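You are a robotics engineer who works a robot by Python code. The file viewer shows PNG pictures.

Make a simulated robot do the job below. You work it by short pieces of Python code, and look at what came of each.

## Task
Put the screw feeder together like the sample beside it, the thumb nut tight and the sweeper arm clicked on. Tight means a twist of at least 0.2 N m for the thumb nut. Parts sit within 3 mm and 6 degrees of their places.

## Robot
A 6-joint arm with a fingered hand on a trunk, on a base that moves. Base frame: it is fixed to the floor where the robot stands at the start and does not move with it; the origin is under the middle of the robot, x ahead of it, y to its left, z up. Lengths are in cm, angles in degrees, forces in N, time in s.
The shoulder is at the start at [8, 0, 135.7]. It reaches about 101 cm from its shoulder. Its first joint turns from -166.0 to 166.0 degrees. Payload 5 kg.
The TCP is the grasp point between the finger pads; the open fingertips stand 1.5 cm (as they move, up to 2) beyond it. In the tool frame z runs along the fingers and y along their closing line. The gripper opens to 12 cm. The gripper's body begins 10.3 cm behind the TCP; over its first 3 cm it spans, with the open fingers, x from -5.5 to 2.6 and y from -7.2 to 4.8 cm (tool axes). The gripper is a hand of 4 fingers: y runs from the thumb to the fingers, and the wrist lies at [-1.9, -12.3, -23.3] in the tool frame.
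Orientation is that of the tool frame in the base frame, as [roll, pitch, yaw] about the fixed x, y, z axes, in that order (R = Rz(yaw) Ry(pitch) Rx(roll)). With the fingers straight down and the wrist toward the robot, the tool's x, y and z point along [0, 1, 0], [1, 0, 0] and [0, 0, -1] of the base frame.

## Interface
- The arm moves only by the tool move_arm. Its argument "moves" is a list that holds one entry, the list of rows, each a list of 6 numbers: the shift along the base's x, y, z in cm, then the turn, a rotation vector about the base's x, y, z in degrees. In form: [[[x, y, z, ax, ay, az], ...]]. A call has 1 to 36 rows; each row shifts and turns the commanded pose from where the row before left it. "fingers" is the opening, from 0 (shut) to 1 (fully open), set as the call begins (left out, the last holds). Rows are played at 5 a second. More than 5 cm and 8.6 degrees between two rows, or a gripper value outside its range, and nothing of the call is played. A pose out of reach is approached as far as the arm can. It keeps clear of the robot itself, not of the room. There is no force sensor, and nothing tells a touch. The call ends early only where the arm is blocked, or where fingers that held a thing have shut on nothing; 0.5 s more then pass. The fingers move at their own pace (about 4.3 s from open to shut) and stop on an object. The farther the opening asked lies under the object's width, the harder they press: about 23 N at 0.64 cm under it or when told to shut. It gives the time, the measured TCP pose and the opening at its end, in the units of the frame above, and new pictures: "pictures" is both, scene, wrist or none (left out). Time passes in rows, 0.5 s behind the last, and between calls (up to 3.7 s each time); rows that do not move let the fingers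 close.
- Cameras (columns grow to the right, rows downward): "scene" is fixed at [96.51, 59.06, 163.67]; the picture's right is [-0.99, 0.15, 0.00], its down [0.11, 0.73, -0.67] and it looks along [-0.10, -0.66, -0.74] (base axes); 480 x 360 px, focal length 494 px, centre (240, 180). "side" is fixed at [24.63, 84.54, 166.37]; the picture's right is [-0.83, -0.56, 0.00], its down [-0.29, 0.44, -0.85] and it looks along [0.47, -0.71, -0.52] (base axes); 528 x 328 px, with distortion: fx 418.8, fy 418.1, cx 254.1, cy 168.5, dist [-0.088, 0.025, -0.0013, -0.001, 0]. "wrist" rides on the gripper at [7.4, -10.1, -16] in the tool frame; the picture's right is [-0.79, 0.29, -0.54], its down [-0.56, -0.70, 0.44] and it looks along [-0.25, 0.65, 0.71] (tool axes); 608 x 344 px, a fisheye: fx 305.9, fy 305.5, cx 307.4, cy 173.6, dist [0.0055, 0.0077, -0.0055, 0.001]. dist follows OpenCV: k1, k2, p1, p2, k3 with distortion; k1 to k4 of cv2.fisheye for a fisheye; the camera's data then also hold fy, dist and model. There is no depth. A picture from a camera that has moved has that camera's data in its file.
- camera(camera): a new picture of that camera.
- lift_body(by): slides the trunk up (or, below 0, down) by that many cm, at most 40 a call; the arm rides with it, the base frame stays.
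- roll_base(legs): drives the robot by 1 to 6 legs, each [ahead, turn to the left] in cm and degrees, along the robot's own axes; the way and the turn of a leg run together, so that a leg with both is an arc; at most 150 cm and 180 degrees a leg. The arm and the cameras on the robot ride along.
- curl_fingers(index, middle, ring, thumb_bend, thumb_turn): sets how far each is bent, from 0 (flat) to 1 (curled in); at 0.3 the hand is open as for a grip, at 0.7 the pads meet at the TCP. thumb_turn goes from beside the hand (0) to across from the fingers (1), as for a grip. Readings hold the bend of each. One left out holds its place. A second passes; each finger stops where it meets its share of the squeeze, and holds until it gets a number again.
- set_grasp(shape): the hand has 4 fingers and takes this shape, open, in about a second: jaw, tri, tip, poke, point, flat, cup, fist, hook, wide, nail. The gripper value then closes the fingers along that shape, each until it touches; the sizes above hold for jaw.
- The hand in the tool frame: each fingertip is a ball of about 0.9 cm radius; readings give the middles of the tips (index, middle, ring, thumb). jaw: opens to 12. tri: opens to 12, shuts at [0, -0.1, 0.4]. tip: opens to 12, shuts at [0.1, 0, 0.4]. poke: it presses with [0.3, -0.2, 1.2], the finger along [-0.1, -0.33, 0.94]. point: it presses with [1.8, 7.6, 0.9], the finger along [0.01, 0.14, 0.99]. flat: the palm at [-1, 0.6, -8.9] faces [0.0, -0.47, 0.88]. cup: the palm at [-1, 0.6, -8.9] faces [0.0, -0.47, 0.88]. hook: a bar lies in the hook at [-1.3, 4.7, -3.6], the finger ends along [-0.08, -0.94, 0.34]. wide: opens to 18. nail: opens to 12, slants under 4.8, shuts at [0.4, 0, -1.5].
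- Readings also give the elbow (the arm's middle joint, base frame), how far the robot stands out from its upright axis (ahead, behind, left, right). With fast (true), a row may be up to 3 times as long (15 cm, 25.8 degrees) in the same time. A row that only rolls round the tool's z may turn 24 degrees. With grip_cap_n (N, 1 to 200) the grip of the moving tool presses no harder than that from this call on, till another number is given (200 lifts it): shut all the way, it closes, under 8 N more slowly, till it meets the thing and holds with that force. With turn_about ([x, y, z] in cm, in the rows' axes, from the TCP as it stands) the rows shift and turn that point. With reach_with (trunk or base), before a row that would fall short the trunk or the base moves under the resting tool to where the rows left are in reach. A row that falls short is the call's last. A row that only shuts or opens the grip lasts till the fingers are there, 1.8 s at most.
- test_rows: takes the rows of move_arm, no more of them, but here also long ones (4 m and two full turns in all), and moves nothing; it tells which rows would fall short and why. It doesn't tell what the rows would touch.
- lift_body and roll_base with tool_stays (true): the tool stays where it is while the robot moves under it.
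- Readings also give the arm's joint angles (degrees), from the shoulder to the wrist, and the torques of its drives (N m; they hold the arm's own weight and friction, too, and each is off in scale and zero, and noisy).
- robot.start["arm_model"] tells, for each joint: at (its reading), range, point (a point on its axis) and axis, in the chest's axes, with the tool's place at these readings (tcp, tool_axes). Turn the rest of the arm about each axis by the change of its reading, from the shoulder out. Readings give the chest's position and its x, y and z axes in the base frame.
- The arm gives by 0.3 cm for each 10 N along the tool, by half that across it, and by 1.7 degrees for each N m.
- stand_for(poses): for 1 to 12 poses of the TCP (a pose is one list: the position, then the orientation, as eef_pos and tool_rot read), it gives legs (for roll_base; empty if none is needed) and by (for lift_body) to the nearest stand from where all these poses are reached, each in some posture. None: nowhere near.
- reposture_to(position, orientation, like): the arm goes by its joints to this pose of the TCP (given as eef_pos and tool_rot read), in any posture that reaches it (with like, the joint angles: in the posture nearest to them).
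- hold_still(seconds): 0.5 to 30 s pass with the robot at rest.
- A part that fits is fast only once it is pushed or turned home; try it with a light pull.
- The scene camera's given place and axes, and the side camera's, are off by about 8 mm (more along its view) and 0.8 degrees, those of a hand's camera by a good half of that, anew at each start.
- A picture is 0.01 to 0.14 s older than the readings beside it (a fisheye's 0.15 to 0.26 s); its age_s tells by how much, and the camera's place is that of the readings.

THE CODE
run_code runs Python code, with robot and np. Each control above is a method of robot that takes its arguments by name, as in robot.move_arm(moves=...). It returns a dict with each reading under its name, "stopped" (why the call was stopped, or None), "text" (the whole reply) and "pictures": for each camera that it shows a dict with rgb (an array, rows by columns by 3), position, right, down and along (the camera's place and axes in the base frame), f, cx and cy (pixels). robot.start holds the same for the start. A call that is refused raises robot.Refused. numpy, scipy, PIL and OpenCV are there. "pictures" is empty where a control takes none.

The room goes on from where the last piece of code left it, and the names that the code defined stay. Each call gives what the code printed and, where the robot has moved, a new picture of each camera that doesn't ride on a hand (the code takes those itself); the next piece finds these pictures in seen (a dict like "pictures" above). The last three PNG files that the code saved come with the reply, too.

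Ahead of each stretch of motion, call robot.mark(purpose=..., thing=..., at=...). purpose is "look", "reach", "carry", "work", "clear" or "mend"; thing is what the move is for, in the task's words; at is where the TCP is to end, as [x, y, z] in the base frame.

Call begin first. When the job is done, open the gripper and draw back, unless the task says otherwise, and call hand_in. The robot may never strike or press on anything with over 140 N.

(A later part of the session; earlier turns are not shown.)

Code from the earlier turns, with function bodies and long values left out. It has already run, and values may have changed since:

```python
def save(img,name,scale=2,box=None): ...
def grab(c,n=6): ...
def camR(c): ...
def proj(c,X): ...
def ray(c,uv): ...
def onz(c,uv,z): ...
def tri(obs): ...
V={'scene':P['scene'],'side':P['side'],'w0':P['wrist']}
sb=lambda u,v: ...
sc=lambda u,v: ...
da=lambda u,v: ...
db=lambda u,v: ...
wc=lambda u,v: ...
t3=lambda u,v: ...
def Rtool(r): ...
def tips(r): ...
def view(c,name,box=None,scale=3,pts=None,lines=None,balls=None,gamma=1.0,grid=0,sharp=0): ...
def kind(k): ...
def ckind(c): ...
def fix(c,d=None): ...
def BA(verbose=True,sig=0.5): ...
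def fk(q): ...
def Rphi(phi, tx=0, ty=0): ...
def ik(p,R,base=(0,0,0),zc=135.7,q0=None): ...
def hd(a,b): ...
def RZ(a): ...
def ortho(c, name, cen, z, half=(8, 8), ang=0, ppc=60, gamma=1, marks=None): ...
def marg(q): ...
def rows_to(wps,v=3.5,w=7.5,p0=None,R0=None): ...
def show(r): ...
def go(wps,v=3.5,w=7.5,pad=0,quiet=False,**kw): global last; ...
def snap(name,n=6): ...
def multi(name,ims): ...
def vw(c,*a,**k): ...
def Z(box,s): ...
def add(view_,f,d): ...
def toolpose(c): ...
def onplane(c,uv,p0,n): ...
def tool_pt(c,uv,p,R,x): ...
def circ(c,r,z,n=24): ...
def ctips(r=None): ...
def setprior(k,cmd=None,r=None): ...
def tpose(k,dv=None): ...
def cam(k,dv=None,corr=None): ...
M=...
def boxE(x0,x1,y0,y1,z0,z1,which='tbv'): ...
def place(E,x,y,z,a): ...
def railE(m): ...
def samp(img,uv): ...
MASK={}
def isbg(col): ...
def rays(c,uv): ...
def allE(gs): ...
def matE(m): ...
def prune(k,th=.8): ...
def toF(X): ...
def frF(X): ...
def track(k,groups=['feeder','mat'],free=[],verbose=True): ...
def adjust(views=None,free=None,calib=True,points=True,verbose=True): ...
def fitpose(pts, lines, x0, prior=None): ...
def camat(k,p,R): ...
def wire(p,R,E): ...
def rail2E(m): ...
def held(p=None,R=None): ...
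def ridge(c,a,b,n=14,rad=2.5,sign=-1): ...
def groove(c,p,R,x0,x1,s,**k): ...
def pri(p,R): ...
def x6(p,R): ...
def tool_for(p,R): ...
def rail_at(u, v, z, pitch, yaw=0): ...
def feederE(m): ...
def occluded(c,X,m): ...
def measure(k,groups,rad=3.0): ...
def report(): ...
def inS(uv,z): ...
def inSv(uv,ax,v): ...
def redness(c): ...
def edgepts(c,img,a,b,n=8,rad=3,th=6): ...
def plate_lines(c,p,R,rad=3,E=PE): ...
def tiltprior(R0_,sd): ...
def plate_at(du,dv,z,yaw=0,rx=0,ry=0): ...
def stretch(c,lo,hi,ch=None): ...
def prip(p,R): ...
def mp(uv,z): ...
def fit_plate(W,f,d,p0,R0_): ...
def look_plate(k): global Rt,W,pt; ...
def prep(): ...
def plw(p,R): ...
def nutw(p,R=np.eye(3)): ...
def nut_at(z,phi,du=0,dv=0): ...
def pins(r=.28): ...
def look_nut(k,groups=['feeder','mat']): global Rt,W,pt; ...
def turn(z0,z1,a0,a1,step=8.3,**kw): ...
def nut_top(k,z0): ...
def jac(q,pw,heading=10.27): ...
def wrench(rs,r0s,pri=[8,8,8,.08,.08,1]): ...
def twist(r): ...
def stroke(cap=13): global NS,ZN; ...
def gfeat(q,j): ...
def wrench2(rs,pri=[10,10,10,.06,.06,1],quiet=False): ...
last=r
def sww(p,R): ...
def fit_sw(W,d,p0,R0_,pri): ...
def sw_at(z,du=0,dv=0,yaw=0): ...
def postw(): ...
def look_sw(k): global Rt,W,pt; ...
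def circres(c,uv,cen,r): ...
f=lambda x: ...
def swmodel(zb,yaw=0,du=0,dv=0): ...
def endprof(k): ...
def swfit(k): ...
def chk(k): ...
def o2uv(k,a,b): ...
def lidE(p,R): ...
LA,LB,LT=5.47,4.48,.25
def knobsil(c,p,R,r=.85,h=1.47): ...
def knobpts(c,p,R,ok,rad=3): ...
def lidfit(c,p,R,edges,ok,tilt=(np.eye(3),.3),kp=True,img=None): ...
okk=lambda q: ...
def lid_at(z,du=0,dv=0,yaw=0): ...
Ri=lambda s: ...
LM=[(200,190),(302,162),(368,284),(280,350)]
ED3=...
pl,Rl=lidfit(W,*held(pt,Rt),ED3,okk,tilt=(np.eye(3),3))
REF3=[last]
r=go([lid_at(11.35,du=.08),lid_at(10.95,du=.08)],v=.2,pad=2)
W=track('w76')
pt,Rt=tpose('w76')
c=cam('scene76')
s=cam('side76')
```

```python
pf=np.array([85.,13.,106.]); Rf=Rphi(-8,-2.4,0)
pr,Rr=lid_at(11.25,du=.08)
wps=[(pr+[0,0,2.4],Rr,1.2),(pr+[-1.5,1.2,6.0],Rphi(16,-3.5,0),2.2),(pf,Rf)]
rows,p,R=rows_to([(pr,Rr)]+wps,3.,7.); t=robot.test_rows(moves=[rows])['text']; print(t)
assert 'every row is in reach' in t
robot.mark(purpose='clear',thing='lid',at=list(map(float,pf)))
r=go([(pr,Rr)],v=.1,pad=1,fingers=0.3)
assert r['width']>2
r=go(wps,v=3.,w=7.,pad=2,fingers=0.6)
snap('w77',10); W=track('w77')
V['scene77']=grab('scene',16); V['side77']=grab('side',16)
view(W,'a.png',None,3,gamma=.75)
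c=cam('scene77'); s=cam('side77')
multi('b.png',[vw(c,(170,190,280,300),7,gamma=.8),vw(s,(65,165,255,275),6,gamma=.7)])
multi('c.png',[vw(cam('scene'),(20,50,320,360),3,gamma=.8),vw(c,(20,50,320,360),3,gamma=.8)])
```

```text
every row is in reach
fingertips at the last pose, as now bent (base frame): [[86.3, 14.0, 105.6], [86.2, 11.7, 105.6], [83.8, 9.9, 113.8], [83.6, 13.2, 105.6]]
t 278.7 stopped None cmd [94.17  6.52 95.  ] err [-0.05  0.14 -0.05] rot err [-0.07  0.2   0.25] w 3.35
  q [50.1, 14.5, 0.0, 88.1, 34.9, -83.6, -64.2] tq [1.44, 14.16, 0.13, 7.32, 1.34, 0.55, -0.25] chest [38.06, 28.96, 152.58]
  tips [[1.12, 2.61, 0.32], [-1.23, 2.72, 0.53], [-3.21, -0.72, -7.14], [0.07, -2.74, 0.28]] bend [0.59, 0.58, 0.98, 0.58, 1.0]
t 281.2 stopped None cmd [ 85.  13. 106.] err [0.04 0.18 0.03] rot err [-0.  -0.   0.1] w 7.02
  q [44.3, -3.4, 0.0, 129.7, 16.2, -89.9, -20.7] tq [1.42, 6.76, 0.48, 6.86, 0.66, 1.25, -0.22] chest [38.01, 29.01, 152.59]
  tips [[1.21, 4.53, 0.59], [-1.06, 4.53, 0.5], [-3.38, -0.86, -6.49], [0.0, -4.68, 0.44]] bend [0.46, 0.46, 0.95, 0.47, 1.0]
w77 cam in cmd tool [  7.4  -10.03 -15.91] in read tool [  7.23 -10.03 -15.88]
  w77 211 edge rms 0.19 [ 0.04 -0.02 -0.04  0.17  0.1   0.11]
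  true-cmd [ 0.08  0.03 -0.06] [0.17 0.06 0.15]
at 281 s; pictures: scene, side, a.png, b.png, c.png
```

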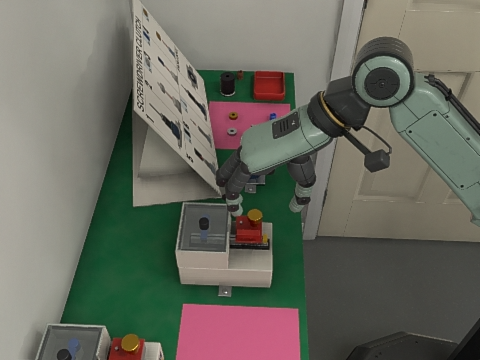

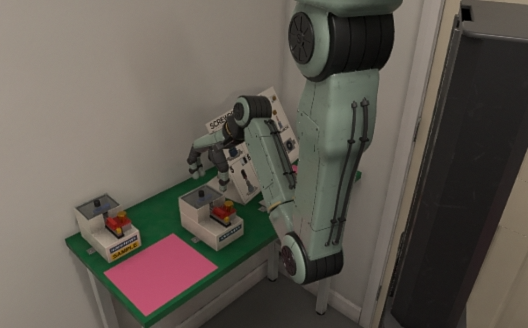

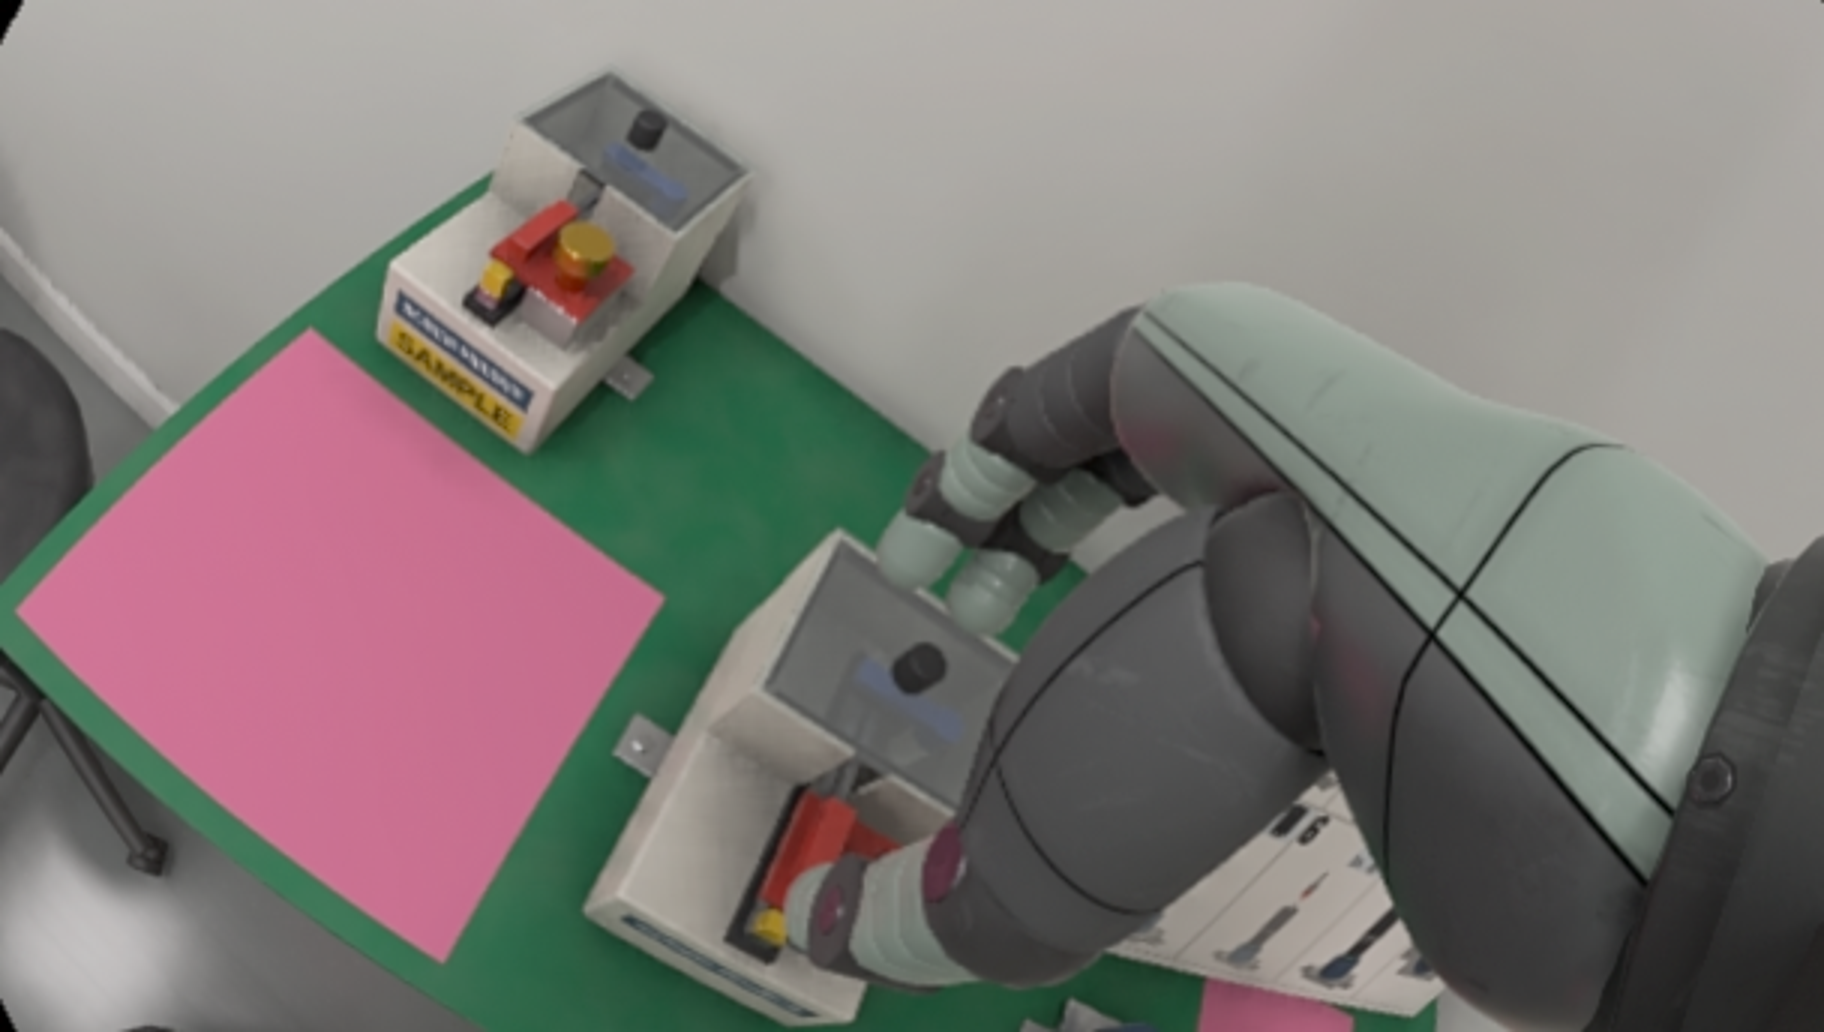

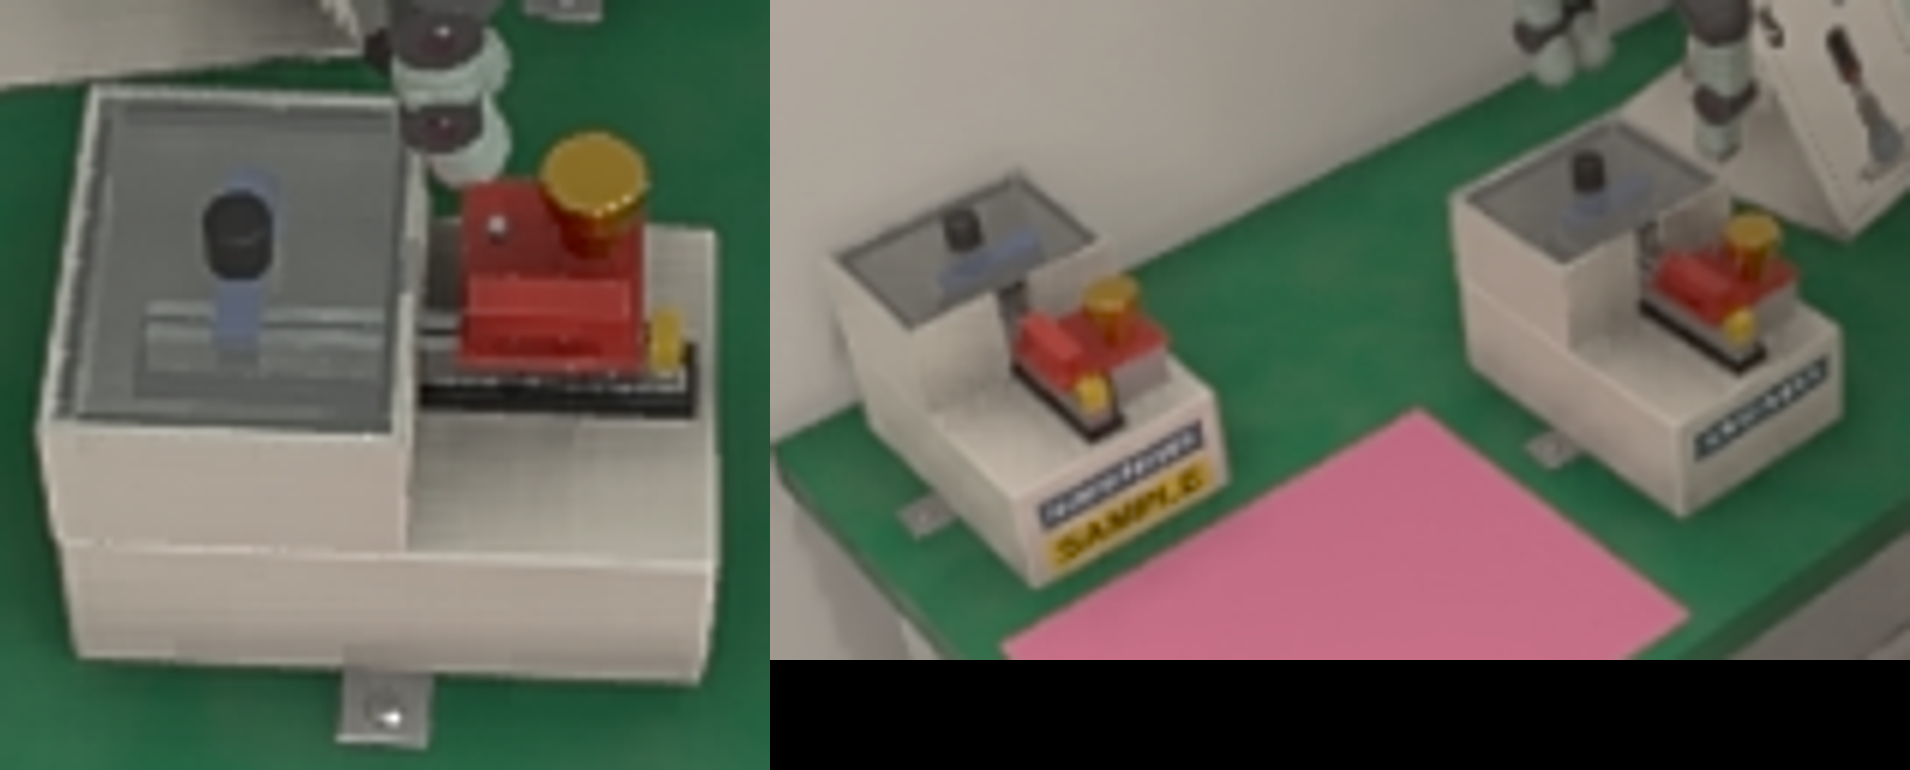

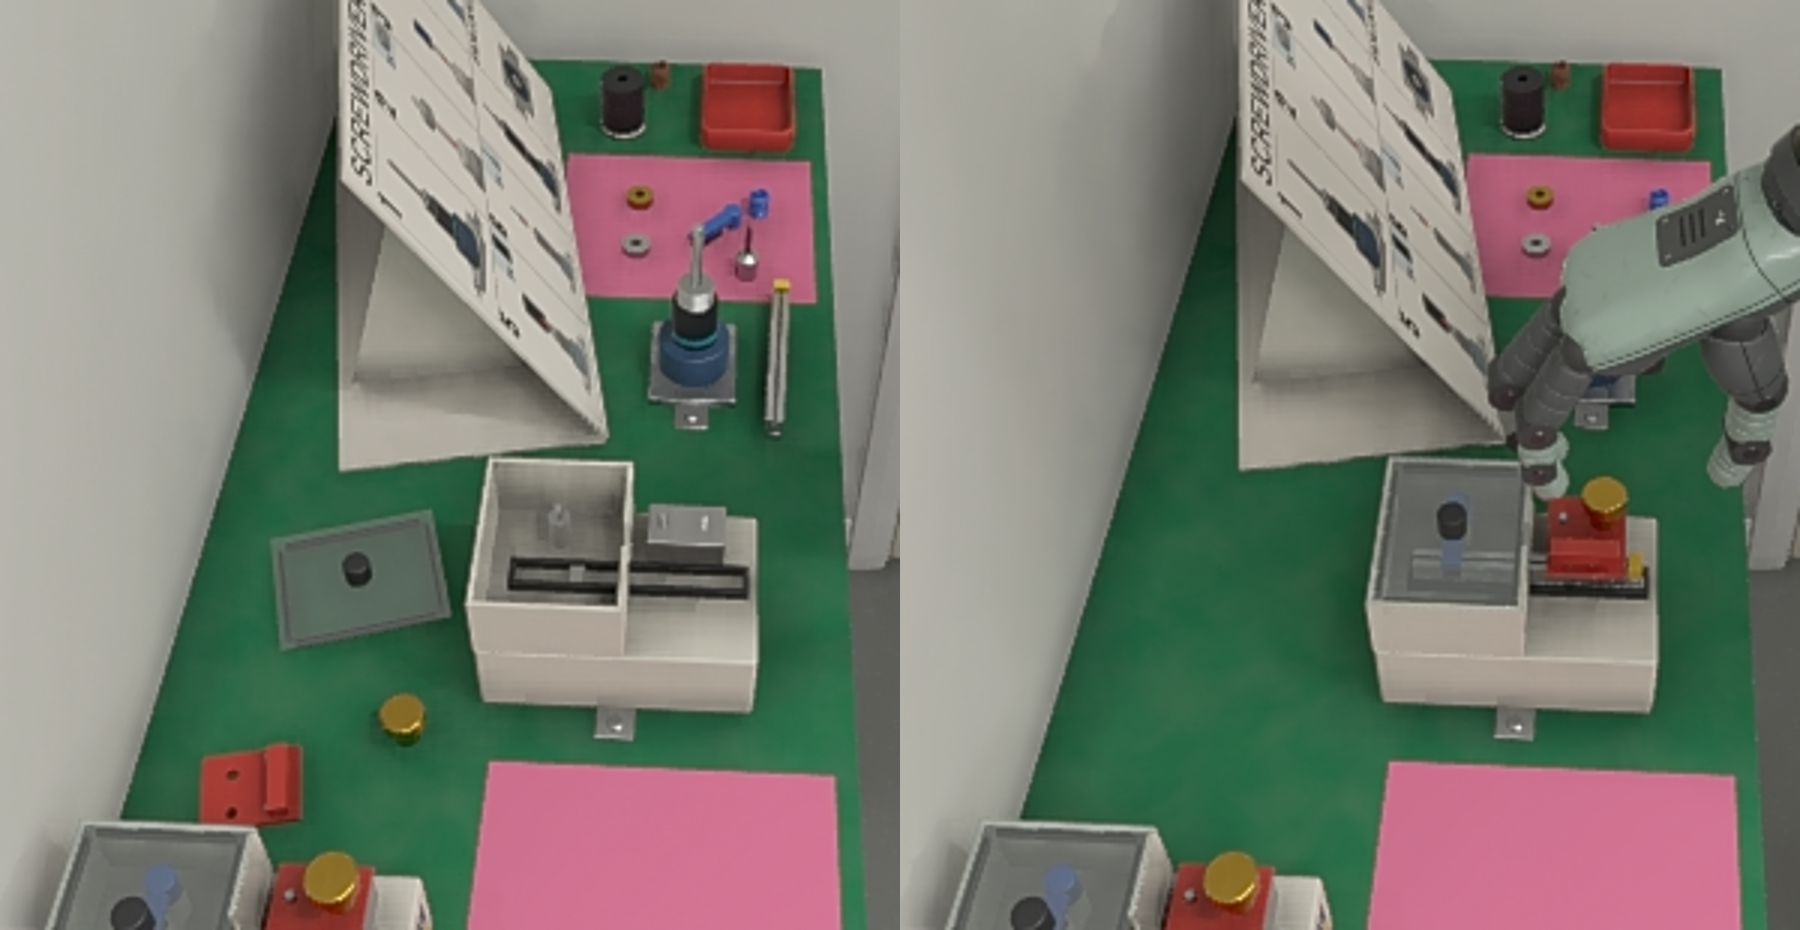

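```python
pL2=frF([0,0,11.22]); RL2=RZ(M['fa']+90)
pl,Rl=lidfit(W,pL2,RL2,[],lambda q:True,tilt=(np.eye(3),.3))
c=cam('scene77')
pl2,_=lidfit(c,pL2,RL2,[],lambda q:True,tilt=(np.eye(3),.3))
X,e=tri([(W,proj(W,(pl+[0,0,.73])[None])[0]),(c,proj(c,(pl2+[0,0,.73])[None])[0])]); print('lid top centre in feeder frame',toF(X-[0,0,.73]),e)
multi('a.png',[vw(W,(240,165,350,290),7,gamma=.7,lines=lidE(pL2,RL2)+swmodel(8.4)),vw(cam('scene'),(200,60,300,200),5,gamma=.8),vw(cam('scene74'),(200,60,300,200),5,gamma=.8)])
```

```text
lid [94.46  6.62 93.31  0.01  0.05 77.27] n 0 46 rms 0.1006994127386901 sd [ 0.14  0.11  0.21  0.3   0.29 59.3 ]
lid [94.45  6.92 93.67 -0.   -0.01 19.18] n 0 46 rms 0.09444455048320327 sd [ 0.02  0.5   0.67  0.3   0.29 27.74]
lid top centre in feeder frame [ 0.01  0.09 11.26] [-0.06  0.01 -0.03 -0.09]
at 281 s; pictures: a.png
```

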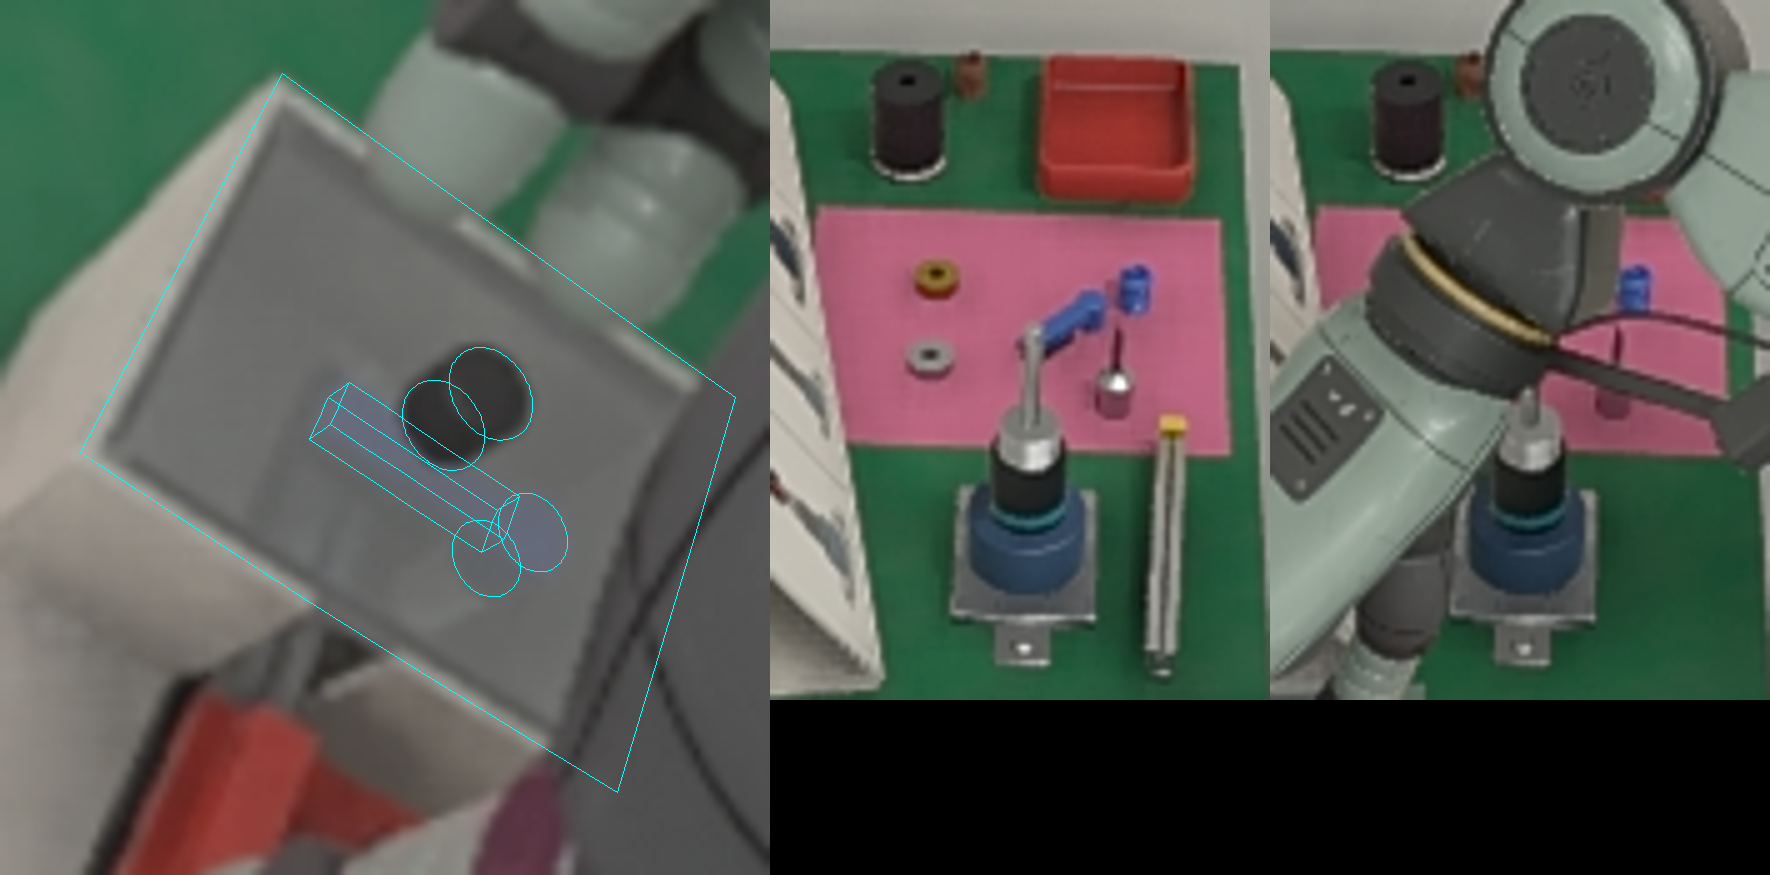

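Request:
hand_in()

```text
Handed in.
```

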